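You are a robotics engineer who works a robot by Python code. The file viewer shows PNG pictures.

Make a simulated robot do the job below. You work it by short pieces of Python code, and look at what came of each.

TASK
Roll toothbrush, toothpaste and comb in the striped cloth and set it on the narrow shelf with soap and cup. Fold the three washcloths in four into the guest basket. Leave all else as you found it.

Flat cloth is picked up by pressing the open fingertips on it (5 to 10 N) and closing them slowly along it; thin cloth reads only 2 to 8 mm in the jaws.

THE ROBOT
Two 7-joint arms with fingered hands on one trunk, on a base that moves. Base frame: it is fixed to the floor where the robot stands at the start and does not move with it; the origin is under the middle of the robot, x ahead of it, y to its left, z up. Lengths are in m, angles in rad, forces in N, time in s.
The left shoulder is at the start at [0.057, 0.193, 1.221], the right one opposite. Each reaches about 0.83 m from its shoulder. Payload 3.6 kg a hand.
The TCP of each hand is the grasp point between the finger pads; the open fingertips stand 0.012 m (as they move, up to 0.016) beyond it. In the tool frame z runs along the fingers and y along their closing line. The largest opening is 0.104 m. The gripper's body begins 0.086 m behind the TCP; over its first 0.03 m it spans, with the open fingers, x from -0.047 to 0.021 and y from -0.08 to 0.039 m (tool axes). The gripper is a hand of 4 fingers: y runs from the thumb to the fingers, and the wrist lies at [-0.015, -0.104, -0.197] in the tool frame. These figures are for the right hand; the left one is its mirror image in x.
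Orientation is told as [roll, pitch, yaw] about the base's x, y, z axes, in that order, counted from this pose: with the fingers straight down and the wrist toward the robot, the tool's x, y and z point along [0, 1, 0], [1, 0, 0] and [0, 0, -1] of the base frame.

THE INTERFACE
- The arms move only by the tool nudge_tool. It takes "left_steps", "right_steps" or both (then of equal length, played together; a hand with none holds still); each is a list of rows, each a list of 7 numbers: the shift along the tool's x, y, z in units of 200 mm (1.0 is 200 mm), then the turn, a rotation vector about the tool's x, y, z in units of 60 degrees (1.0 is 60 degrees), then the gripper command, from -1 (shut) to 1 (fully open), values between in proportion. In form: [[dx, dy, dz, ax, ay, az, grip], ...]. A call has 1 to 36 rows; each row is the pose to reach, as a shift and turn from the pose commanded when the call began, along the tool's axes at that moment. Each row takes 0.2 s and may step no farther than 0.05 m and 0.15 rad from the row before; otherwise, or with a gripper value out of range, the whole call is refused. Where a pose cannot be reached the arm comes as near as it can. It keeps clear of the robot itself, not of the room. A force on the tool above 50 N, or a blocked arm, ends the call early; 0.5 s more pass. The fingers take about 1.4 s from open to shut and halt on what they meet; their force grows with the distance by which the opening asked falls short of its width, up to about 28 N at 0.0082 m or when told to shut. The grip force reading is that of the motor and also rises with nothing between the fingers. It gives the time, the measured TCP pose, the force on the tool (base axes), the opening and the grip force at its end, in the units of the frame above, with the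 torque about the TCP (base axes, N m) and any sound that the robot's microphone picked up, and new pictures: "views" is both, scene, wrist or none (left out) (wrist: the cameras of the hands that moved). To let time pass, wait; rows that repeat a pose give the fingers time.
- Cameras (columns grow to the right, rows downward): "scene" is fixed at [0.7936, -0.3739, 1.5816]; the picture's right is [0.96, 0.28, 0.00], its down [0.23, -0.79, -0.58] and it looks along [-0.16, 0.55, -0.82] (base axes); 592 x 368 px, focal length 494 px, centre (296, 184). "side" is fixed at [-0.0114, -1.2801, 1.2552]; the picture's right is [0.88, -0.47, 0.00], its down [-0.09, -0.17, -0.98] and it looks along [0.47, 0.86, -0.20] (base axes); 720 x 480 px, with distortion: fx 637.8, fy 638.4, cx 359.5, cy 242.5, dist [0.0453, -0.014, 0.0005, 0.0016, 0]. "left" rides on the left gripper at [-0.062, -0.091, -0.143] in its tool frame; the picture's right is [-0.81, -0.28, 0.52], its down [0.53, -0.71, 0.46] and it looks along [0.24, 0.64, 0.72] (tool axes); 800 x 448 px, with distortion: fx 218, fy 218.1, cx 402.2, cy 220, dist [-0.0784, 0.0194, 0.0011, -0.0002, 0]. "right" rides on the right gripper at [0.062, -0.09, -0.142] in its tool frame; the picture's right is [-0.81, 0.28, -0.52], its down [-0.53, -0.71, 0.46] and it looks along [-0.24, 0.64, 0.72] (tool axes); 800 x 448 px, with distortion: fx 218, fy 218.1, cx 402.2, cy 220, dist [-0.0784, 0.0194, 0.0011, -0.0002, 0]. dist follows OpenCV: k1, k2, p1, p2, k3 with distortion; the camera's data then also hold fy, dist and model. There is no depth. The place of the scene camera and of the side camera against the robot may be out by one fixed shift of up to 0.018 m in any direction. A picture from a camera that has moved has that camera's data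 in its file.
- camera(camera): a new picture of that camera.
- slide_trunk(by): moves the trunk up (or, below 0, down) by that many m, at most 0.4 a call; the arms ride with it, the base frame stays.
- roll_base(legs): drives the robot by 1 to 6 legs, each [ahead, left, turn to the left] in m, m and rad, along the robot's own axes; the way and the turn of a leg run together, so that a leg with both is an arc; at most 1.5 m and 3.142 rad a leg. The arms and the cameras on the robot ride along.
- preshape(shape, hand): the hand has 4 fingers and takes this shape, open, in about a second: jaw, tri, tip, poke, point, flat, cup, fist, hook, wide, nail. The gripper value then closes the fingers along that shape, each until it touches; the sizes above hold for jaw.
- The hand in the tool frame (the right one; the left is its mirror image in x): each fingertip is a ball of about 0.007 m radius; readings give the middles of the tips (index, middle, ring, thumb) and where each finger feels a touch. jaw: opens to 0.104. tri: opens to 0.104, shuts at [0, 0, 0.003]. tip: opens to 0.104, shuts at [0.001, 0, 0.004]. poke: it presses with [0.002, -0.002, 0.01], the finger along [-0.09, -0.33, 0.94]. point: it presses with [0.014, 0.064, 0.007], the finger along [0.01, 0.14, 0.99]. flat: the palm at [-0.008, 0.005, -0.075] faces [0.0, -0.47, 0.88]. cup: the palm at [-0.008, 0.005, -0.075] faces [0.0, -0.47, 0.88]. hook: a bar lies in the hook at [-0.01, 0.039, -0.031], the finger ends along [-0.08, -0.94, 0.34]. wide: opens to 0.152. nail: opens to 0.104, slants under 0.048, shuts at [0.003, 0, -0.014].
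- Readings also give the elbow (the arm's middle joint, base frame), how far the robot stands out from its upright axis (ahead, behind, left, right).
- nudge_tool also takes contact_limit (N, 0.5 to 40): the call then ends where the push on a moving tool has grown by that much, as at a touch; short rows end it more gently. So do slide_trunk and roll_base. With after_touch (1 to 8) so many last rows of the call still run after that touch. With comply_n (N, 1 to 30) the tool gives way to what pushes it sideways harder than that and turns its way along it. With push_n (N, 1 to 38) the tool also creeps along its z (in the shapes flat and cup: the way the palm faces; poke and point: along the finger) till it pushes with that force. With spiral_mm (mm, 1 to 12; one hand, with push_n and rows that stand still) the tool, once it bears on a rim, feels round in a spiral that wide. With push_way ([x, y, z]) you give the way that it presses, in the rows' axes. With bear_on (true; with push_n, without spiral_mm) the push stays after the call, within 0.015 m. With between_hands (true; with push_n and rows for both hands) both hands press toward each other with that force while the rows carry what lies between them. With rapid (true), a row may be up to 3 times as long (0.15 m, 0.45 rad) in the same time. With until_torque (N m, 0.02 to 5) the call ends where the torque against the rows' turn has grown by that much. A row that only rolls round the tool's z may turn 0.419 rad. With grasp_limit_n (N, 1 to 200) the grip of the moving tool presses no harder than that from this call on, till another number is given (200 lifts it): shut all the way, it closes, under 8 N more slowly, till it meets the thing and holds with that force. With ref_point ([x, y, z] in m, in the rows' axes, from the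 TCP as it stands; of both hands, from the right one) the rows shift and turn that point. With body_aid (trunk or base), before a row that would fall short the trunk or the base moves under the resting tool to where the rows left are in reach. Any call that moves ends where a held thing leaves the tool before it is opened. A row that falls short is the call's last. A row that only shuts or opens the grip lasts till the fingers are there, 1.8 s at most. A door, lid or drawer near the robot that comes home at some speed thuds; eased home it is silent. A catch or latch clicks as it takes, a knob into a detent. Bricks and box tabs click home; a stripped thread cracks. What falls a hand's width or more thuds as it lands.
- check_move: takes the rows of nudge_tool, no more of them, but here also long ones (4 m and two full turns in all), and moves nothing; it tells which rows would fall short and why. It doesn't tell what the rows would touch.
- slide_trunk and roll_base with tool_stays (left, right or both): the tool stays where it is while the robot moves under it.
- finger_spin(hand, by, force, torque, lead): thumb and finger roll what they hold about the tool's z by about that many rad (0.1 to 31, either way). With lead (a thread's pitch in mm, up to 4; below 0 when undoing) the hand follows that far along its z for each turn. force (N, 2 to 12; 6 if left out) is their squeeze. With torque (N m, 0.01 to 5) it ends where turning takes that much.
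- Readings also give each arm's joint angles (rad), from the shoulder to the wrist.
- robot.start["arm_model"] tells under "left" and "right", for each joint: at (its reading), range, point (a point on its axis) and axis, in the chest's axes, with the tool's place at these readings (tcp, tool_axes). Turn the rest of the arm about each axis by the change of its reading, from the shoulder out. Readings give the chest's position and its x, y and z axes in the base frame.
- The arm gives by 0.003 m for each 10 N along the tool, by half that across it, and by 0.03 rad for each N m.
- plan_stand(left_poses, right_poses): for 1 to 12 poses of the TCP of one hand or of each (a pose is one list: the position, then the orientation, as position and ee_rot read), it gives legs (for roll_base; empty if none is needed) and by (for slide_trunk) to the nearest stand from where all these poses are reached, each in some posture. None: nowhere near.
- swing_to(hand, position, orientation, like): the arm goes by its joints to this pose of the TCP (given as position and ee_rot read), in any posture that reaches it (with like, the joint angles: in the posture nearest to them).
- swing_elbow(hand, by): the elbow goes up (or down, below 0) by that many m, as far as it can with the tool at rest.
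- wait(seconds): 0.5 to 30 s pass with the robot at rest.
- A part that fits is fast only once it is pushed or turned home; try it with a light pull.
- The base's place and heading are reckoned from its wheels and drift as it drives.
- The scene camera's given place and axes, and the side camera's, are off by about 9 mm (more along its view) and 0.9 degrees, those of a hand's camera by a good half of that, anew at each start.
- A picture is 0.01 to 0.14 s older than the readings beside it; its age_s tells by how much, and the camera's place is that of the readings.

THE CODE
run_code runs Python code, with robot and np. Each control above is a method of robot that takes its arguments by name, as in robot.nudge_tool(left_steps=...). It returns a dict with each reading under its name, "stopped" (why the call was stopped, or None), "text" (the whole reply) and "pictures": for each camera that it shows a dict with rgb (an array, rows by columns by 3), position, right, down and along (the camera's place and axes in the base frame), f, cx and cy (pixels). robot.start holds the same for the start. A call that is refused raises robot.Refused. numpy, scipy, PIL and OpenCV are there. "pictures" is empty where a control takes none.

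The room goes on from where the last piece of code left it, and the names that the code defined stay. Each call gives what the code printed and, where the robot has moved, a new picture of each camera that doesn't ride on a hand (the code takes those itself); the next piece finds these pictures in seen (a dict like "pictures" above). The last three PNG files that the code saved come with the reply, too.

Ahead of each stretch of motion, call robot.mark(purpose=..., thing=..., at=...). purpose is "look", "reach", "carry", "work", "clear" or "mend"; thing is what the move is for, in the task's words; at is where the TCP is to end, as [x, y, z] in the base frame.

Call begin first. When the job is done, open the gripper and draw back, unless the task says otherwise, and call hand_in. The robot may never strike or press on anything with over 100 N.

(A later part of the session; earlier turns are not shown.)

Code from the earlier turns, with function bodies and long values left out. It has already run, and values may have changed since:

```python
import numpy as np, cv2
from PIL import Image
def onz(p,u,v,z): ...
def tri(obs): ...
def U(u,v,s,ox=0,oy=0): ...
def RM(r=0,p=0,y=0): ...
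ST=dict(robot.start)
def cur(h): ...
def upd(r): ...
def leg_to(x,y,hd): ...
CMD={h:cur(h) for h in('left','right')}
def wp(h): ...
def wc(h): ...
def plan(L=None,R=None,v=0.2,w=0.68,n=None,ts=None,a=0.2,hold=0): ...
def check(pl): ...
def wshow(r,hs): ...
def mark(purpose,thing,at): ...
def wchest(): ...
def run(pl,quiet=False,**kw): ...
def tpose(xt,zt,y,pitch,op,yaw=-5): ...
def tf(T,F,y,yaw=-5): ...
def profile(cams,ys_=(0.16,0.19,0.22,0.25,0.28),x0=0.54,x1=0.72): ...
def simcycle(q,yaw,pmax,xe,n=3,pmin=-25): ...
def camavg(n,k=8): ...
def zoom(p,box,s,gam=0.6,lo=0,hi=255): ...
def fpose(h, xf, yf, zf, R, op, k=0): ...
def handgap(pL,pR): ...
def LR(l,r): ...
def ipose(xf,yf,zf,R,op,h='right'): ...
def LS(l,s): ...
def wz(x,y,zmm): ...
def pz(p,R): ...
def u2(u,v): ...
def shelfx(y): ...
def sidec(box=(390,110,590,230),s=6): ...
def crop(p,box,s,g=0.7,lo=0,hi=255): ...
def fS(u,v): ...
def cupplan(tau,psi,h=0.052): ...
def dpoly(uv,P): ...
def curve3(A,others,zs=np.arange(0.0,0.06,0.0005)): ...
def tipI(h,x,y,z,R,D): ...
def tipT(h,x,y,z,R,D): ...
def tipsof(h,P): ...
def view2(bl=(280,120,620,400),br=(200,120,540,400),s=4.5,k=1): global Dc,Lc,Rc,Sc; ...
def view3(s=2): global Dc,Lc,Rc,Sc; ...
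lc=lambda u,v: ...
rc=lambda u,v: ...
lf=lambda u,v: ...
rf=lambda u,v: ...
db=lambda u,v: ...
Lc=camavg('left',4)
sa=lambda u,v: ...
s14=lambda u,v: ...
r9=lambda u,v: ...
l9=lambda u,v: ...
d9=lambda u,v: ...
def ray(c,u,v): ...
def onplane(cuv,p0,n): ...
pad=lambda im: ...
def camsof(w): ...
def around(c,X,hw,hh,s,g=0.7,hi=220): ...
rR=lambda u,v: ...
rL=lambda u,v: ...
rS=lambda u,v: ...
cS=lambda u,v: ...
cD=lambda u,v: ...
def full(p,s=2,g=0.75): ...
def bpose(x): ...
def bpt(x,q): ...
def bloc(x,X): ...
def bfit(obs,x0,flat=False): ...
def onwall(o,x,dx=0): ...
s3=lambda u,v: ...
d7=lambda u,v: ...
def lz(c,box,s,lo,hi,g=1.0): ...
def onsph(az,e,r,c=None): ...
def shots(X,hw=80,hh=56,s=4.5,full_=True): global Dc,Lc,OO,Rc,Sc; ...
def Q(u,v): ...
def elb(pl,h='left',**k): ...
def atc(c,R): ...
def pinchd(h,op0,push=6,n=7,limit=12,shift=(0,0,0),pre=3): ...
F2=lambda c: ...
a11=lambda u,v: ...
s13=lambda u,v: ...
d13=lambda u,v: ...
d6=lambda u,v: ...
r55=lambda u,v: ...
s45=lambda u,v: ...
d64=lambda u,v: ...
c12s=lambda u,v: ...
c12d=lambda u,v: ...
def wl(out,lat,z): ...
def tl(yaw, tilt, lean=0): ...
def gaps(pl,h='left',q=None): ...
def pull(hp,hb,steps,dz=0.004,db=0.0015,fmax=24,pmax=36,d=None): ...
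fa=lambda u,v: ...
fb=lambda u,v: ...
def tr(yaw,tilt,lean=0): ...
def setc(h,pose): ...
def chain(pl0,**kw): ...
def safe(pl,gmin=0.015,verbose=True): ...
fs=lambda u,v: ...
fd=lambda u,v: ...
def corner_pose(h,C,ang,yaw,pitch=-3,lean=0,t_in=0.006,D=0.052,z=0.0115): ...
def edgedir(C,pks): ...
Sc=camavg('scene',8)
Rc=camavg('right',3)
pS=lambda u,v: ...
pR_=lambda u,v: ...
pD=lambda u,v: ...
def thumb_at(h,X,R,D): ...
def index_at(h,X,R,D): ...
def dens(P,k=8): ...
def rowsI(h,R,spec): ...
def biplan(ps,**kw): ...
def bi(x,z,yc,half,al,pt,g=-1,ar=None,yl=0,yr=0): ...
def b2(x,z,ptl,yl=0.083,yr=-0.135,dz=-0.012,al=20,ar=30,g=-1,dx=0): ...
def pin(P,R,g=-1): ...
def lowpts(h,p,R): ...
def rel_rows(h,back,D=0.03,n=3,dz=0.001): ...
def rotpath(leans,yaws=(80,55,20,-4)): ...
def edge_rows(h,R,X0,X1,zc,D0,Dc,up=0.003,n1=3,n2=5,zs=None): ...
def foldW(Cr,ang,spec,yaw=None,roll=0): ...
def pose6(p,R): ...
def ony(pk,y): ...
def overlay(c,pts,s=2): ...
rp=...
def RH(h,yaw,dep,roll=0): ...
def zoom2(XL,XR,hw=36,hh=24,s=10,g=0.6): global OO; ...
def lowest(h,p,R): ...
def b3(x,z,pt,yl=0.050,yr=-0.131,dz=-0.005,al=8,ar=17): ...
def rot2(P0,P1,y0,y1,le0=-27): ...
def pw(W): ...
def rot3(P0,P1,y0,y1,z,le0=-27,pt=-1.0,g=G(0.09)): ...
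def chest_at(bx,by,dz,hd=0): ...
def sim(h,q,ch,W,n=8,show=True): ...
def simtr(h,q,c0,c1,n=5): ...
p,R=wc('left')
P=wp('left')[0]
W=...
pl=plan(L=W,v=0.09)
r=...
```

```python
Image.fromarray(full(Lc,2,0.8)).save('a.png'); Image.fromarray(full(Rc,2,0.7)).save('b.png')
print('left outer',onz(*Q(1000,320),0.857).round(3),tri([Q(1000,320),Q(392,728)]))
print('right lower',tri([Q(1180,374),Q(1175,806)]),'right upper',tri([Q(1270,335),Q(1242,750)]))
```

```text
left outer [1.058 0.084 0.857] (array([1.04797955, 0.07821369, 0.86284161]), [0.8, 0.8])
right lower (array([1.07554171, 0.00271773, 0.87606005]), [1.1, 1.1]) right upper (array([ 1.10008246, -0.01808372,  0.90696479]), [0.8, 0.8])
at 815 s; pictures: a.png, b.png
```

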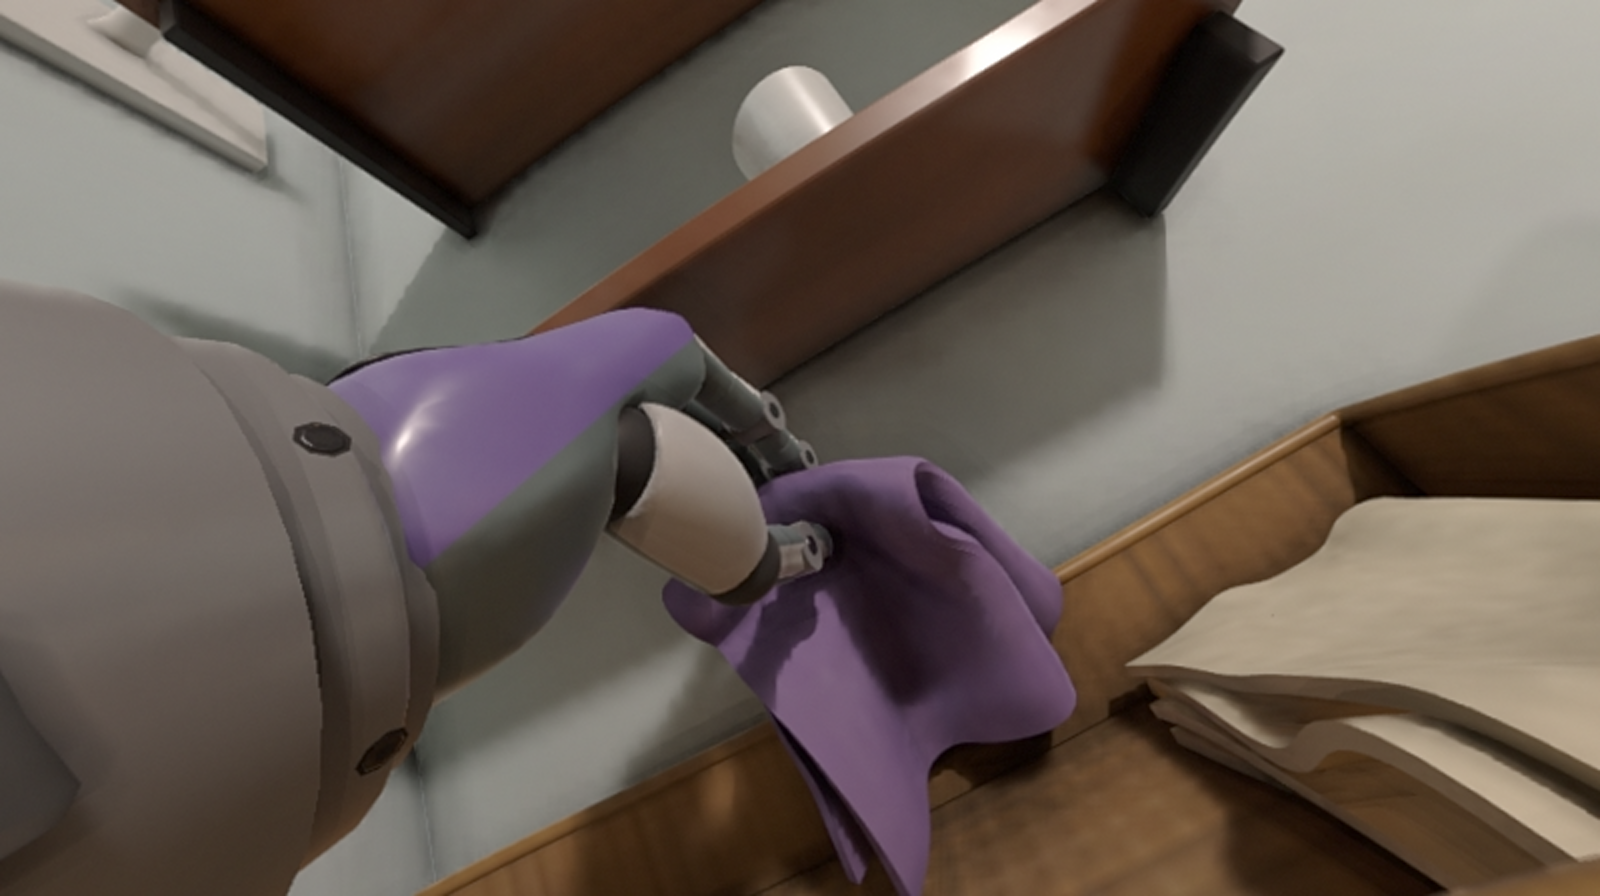

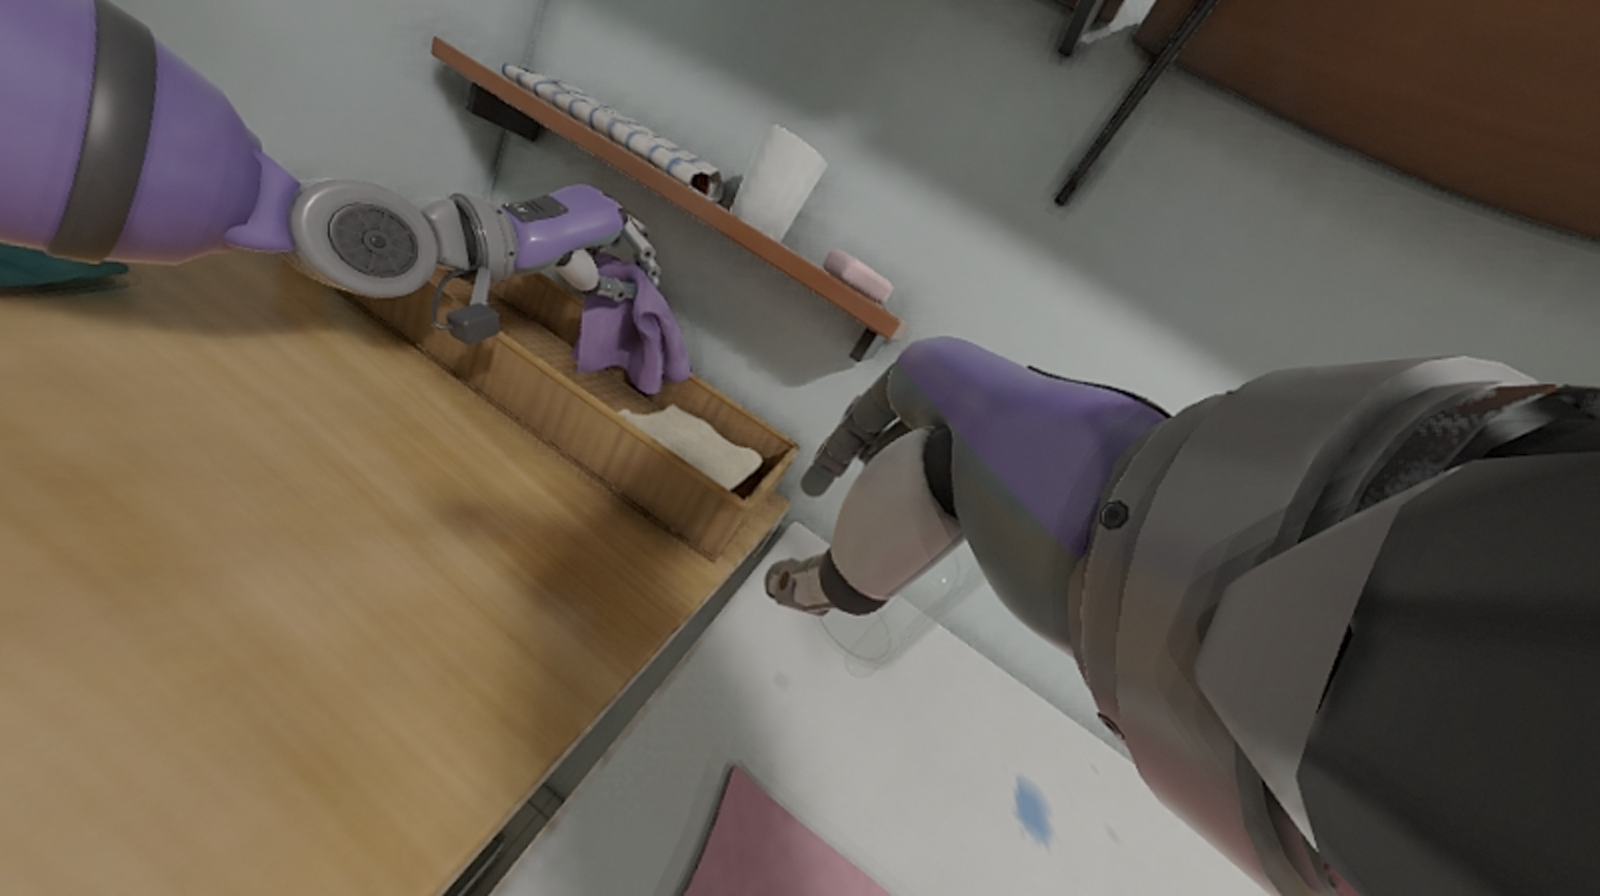

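```python
W=[(np.array([1.076,0.066,0.981]),RM(0,-64,-11),-1),(np.array([1.052,0.071,0.973]),RM(0,-58,-9),-1),(np.array([1.022,0.074,0.952]),RM(0,-49,-7),-1),(np.array([1.004,0.075,0.928]),RM(0,-38,-5),-1)]
pl=plan(L=W,v=0.07)
if safe(pl) and check(pl):
    r=run(pl)
    shots(np.array([1.03,0.07,0.89]),72,48,5)
```

```text
rows 12 handgap mm [212 213 212 209 206 204 202 200 198 196 195 194]
  left err 0.0002 q4 0.56..1.22 q6 -0.63..-0.25 elbow end [0.564 0.269 1.044] zmin 1.006 wall gap elbow 0.044 wrist 0.175
  safe: True
check 12 rows: every row is in reach
t 817.9 stopped: None
  l [1.0026 0.0742 0.9275] rpy [  0.2 -38.3  -5.1] F [0.4, -0.7, 0.2] op 0.0063 gf 17.8 elb [0.564 0.268 1.039] q [ 1.62  0.48 -1.24  1.23 -0.02 -0.64  1.27]
  | left joints allow a turn about the tool's z of: [1.396, -1.571]
at 818 s; pictures: scene, side, c.png, a.png, b.png
```

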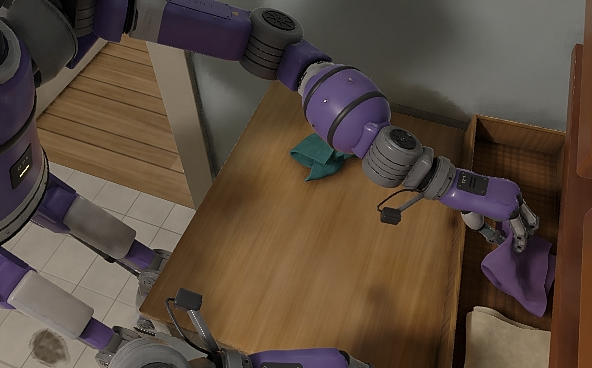

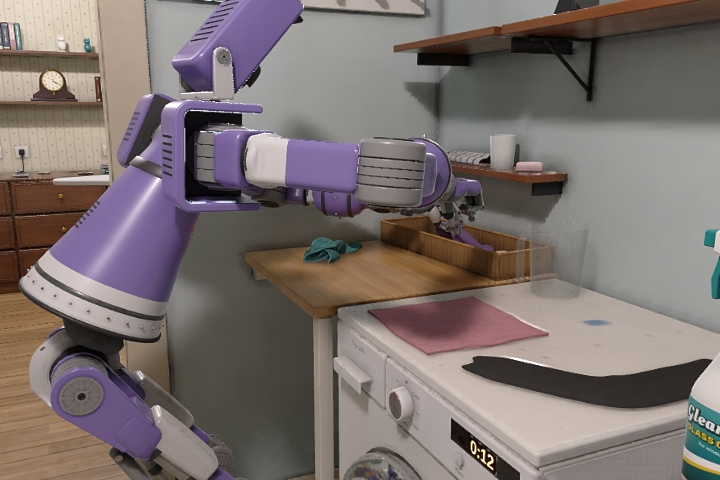

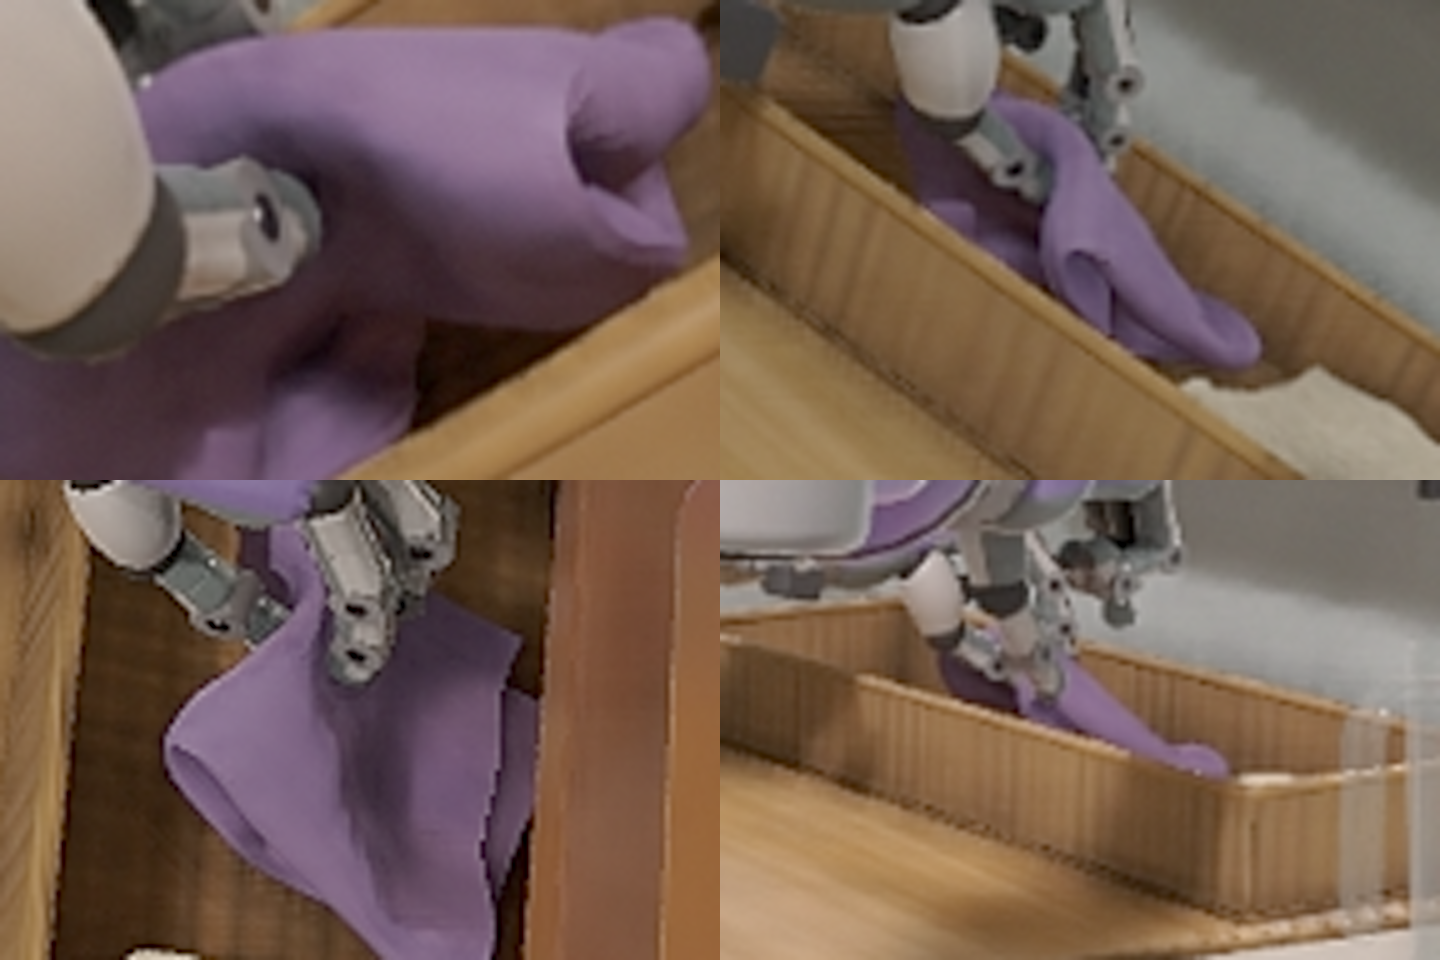

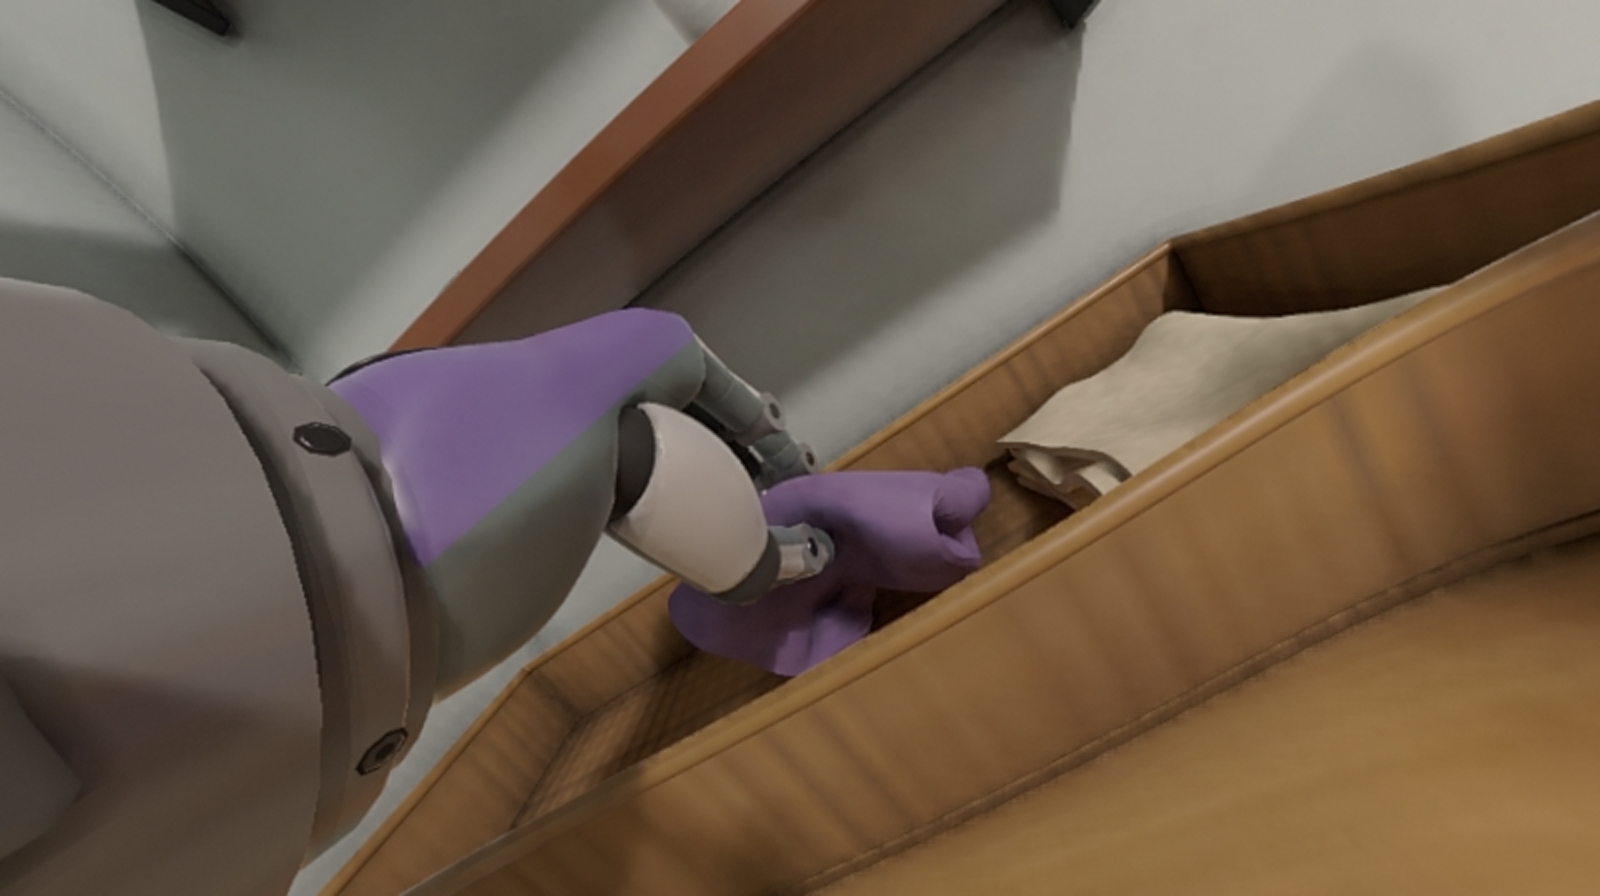

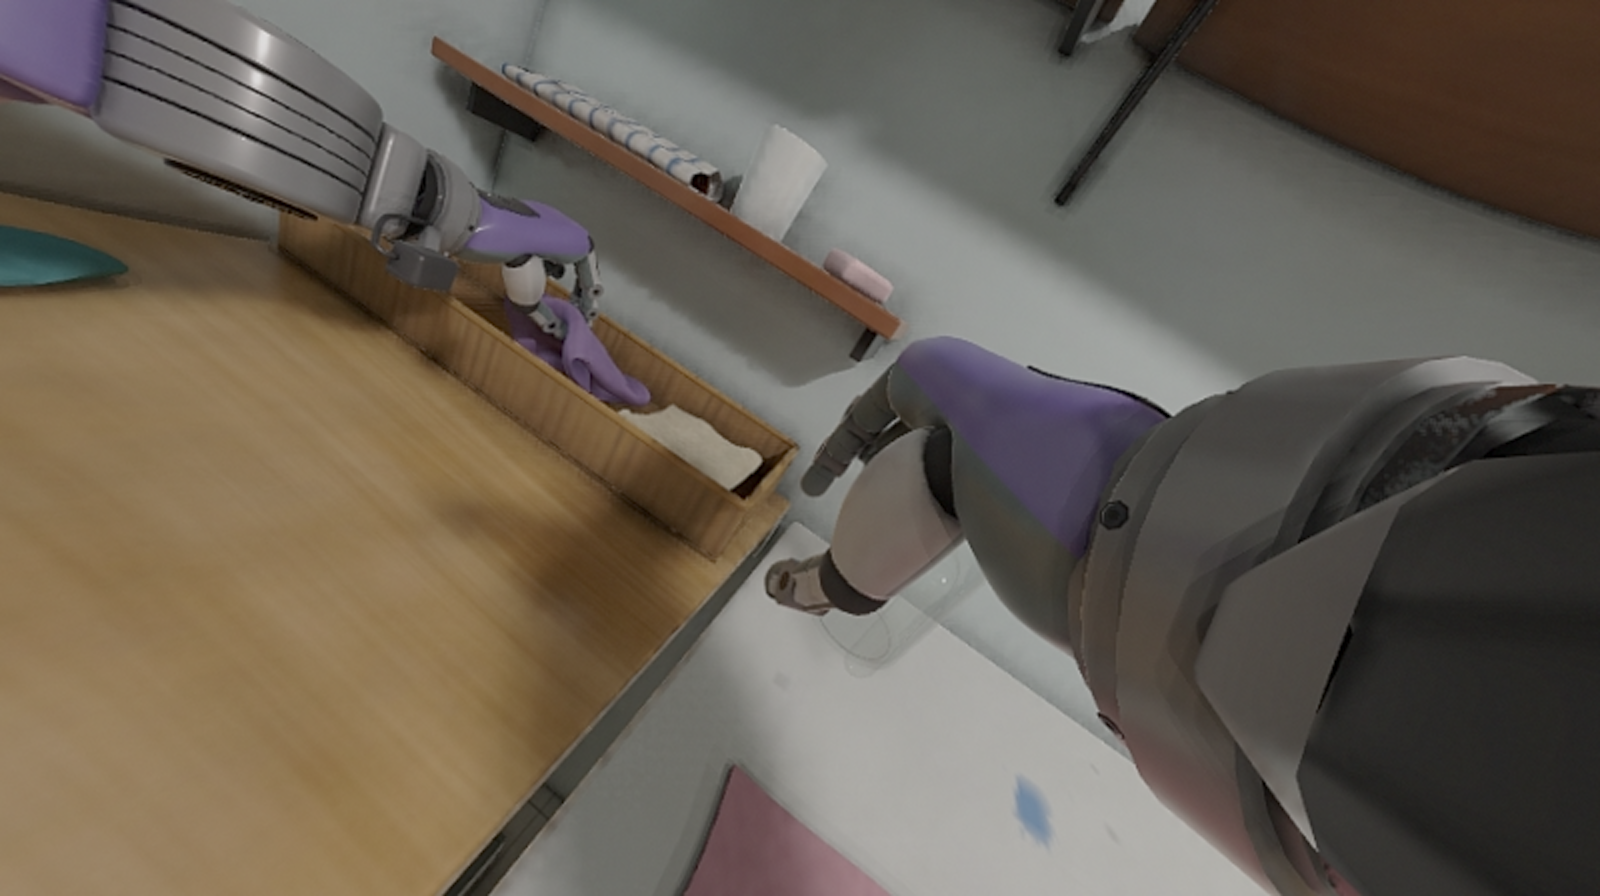

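```python
Image.fromarray(lz(Lc,(325,220,505,345),8,5,150,0.7)).save('a.png')
Image.fromarray(np.hstack([lz(Rc,(245,135,335,210),9,5,150,0.7),lz(Sc,(475,205,565,325),5.625,5,150,0.7)])).save('b.png')
print(onz(*Q(518,636),0.868).round(3),onz(*Q(538,705),0.864).round(3),onz(*Q(490,950),0.875).round(3))
print(tri([Q(168,748),Q(1075,250),Q(572,100)]))
```

```text
[1.084 0.131 0.868] [1.092 0.109 0.864] [1.073 0.014 0.875]
(array([0.96377211, 0.02489884, 0.92254232]), [0.4, 1.1, 0.9])
at 818 s; pictures: a.png, b.png
```

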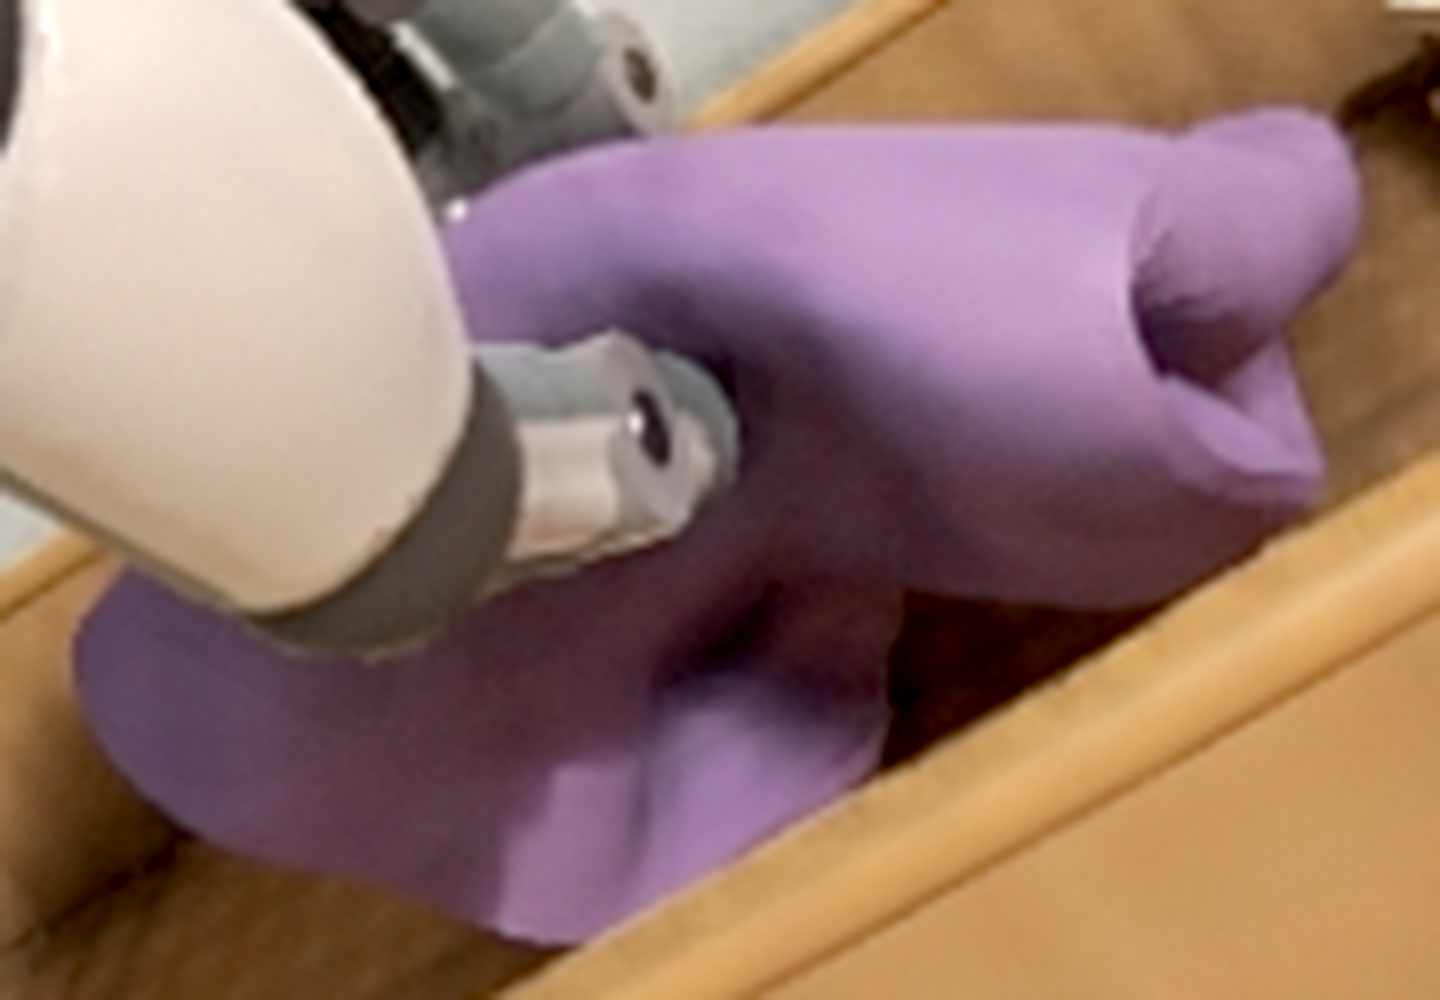

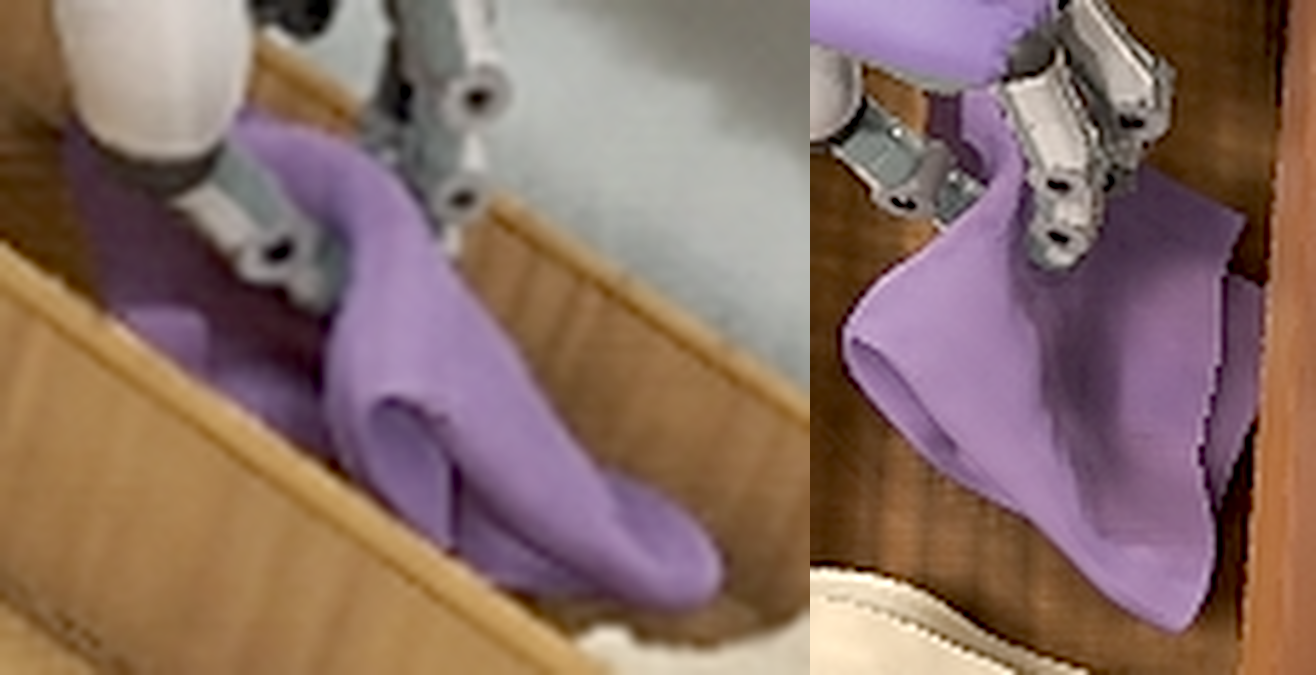

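```python
A=lambda u,v:(Lc,)+U(u,v,8,325,220); B=lambda u,v:(Rc,)+U(u,v,9,245,135)
print(tri([A(555,768),B(120,312)]),tri([A(640,760),B(203,315)]),tri([A(740,690),B(255,365)]),tri([A(880,740),B(325,440)]))
for uv in [(880,740),(850,790),(890,610),(580,945),(500,930)]: print(uv,onz(*A(*uv),0.858).round(3),onz(*A(*uv),0.88).round(3))
print(Lc['position'],Rc['position'])
print(tri([A(90,640),B(70,120)]))
```

```text
(array([0.96215796, 0.08568934, 0.907735  ]), [3.9, 3.9]) (array([0.98308826, 0.08763006, 0.89916084]), [2.2, 2.2]) (array([0.99468604, 0.08045582, 0.89157548]), [0.7, 0.7]) (array([1.01783274, 0.0777909 , 0.86815827]), [4.6, 4.6])
(880, 740) [1.025 0.081 0.858] [0.992 0.072 0.88 ]
(850, 790) [1.019 0.086 0.858] [0.988 0.076 0.88 ]
(890, 610) [1.049 0.077 0.858] [1.012 0.068 0.88 ]
(580, 945) [1.019 0.125 0.858] [0.987 0.107 0.88 ]
(500, 930) [1.029 0.138 0.858] [0.996 0.118 0.88 ]
[0.84379226 0.02696466 0.97964924] [ 0.64522984 -0.20381115  1.09363597]
(array([0.94071674, 0.09209166, 0.94580771]), [3.2, 3.2])
at 818 s; pictures: none, as the robot has not moved
```

```python
W=[(np.array([1.022,0.082,0.958]),RM(0,-51,-3),-1),(np.array([1.046,0.102,0.984]),RM(3,-65,-2),-1),(np.array([1.074,0.115,0.988]),RM(6,-69,-3),-1)]
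pl=plan(L=W,v=0.08)
if safe(pl) and check(pl):
    mark('mend','folded purple washcloth: free its tucked corner',W[-1][0])
    r=run(pl)
    shots(np.array([1.06,0.11,0.90]),72,48,5)
```

```text
rows 10 handgap mm [194 194 195 197 200 205 211 218 225 227]
  left err 0.0001 q4 0.62..1.23 q6 -0.63..-0.53 elbow end [0.578 0.189 1.026] zmin 0.999 wall gap elbow 0.045 wrist 0.178
  safe: True
check 10 rows: every row is in reach
t 820.5 stopped: None
  l [1.0743 0.1137 0.9879] rpy [  5.5 -68.9  -2.4] F [-0.1, 0.2, -0.1] op 0.0064 gf 17.6 elb [0.579 0.191 1.026] q [ 1.59  0.21 -1.05  0.62 -1.47 -0.58  2.39]
  | left joints allow a turn about the tool's z of: [1.222, -0.698]
at 821 s; pictures: scene, side, c.png, a.png, b.png
```

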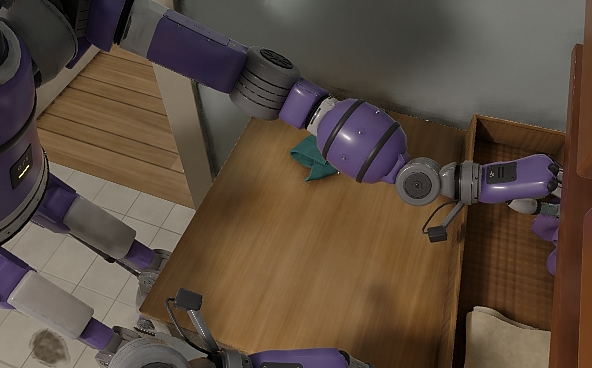

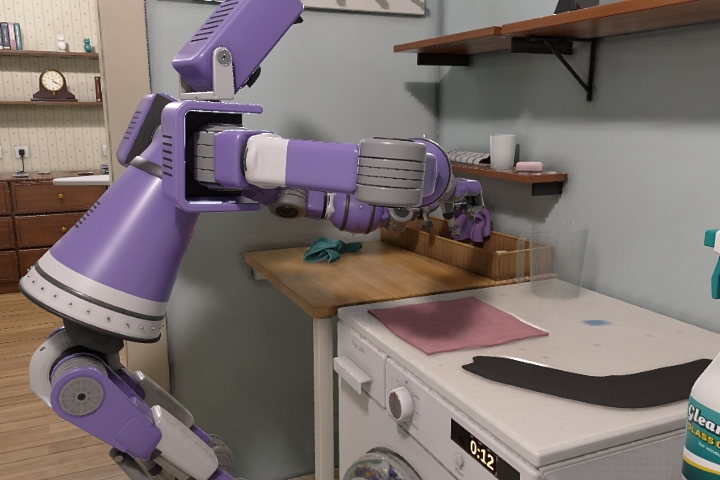

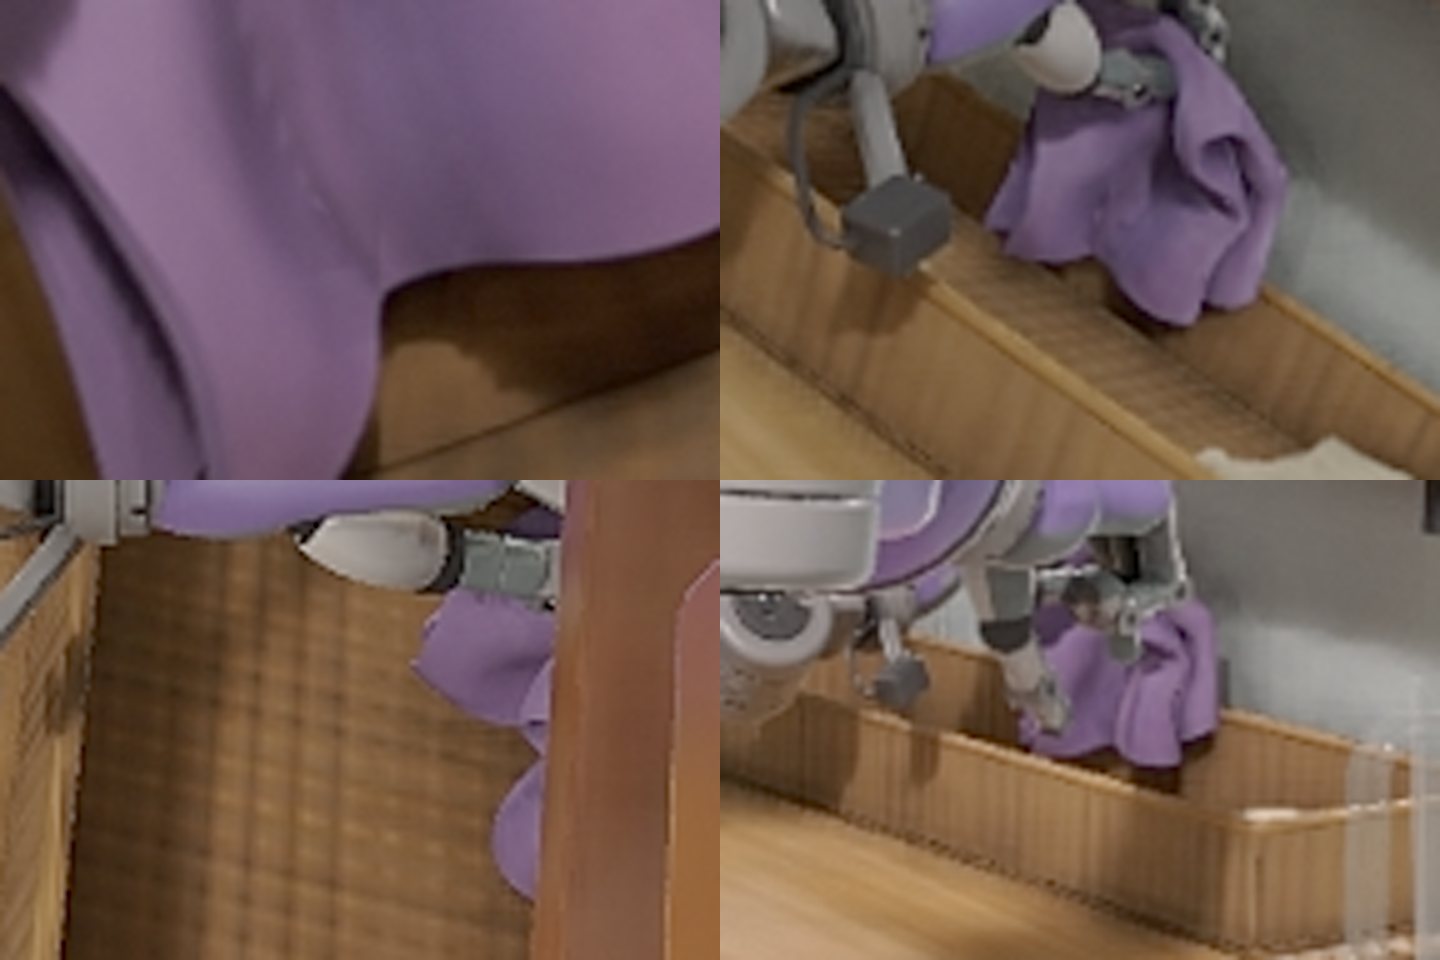

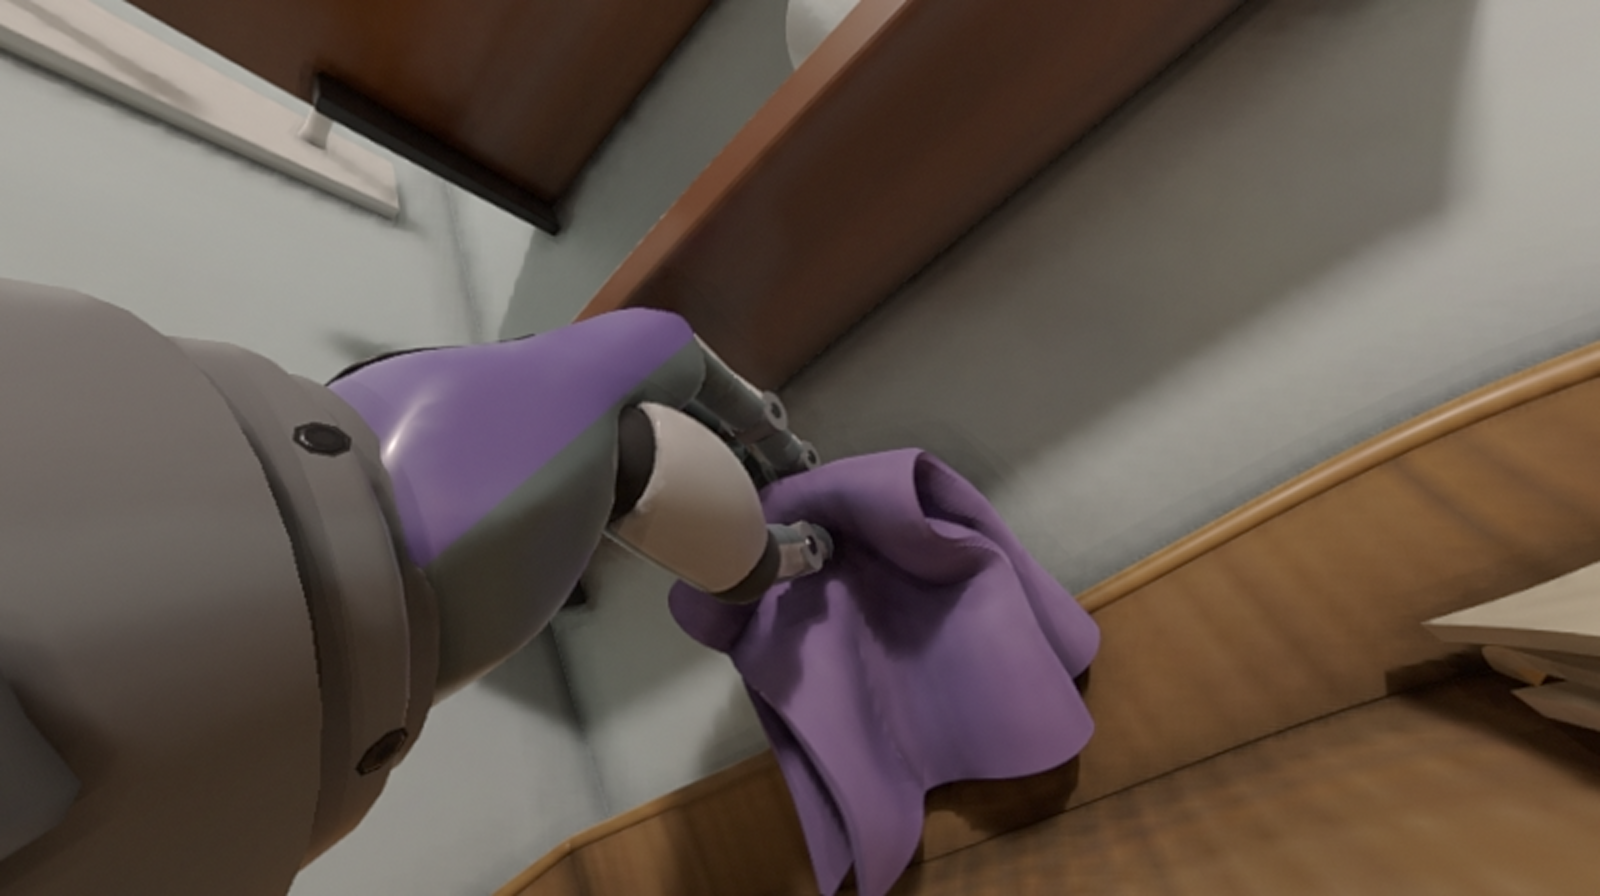

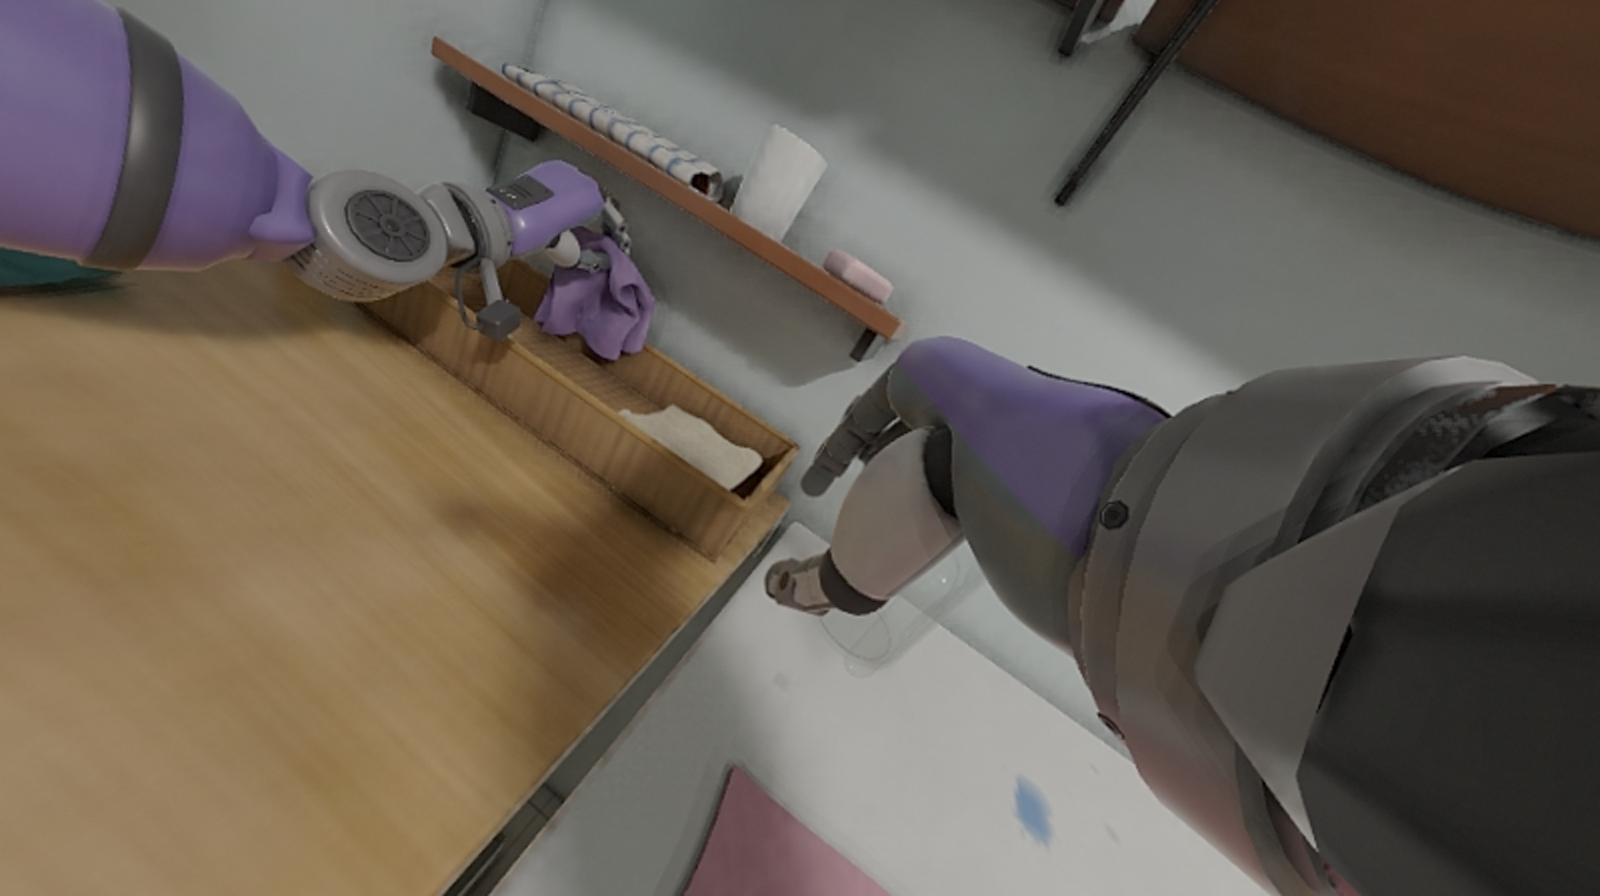

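```python
print(tri([Q(1005,252),Q(412,665)]))
W=[(np.array([1.072,0.103,0.980]),RM(4,-66,-7),-1),(np.array([1.060,0.088,0.973]),RM(2,-63,-9),-1),(np.array([1.025,0.075,0.969]),RM(0,-58,-8),-1),(np.array([0.992,0.069,0.958]),RM(0,-51,-5),-1),(np.array([0.974,0.067,0.942]),RM(0,-44,-3),-1)]
pl=plan(L=W,v=0.07)
if safe(pl) and check(pl):
    mark('carry','folded purple washcloth into the guest basket',np.array([0.985,0.067,0.92]))
    r=run(pl)
    shots(np.array([1.01,0.07,0.89]),72,48,5,full_=False)
    Image.fromarray(lz(Lc,(325,220,505,345),8,5,150,0.7)).save('a.png')
```

```text
(array([1.04629856, 0.13794577, 0.88054194]), [1.6, 1.6])
rows 16 handgap mm [228 229 230 229 227 222 216 211 206 201 195 191 188 186 185 185]
  left err 0.0002 q4 0.62..1.43 q6 -0.77..-0.37 elbow end [0.545 0.283 1.02 ] zmin 1.003 wall gap elbow 0.031 wrist 0.166
  safe: True
check 16 rows: every row is in reach
t 824.2 stopped: None
  l [0.9747 0.0663 0.9413] rpy [ -0.2 -44.3  -3. ] F [0.8, -0.3, -0.6] op 0.0054 gf 18.4 elb [0.547 0.284 1.023] q [ 1.55  0.53 -1.22  1.43 -0.24 -0.78  1.43]
  | left joints allow a turn about the tool's z of: [2.269, -2.269]
at 824 s; pictures: scene, side, c.png, a.png
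```

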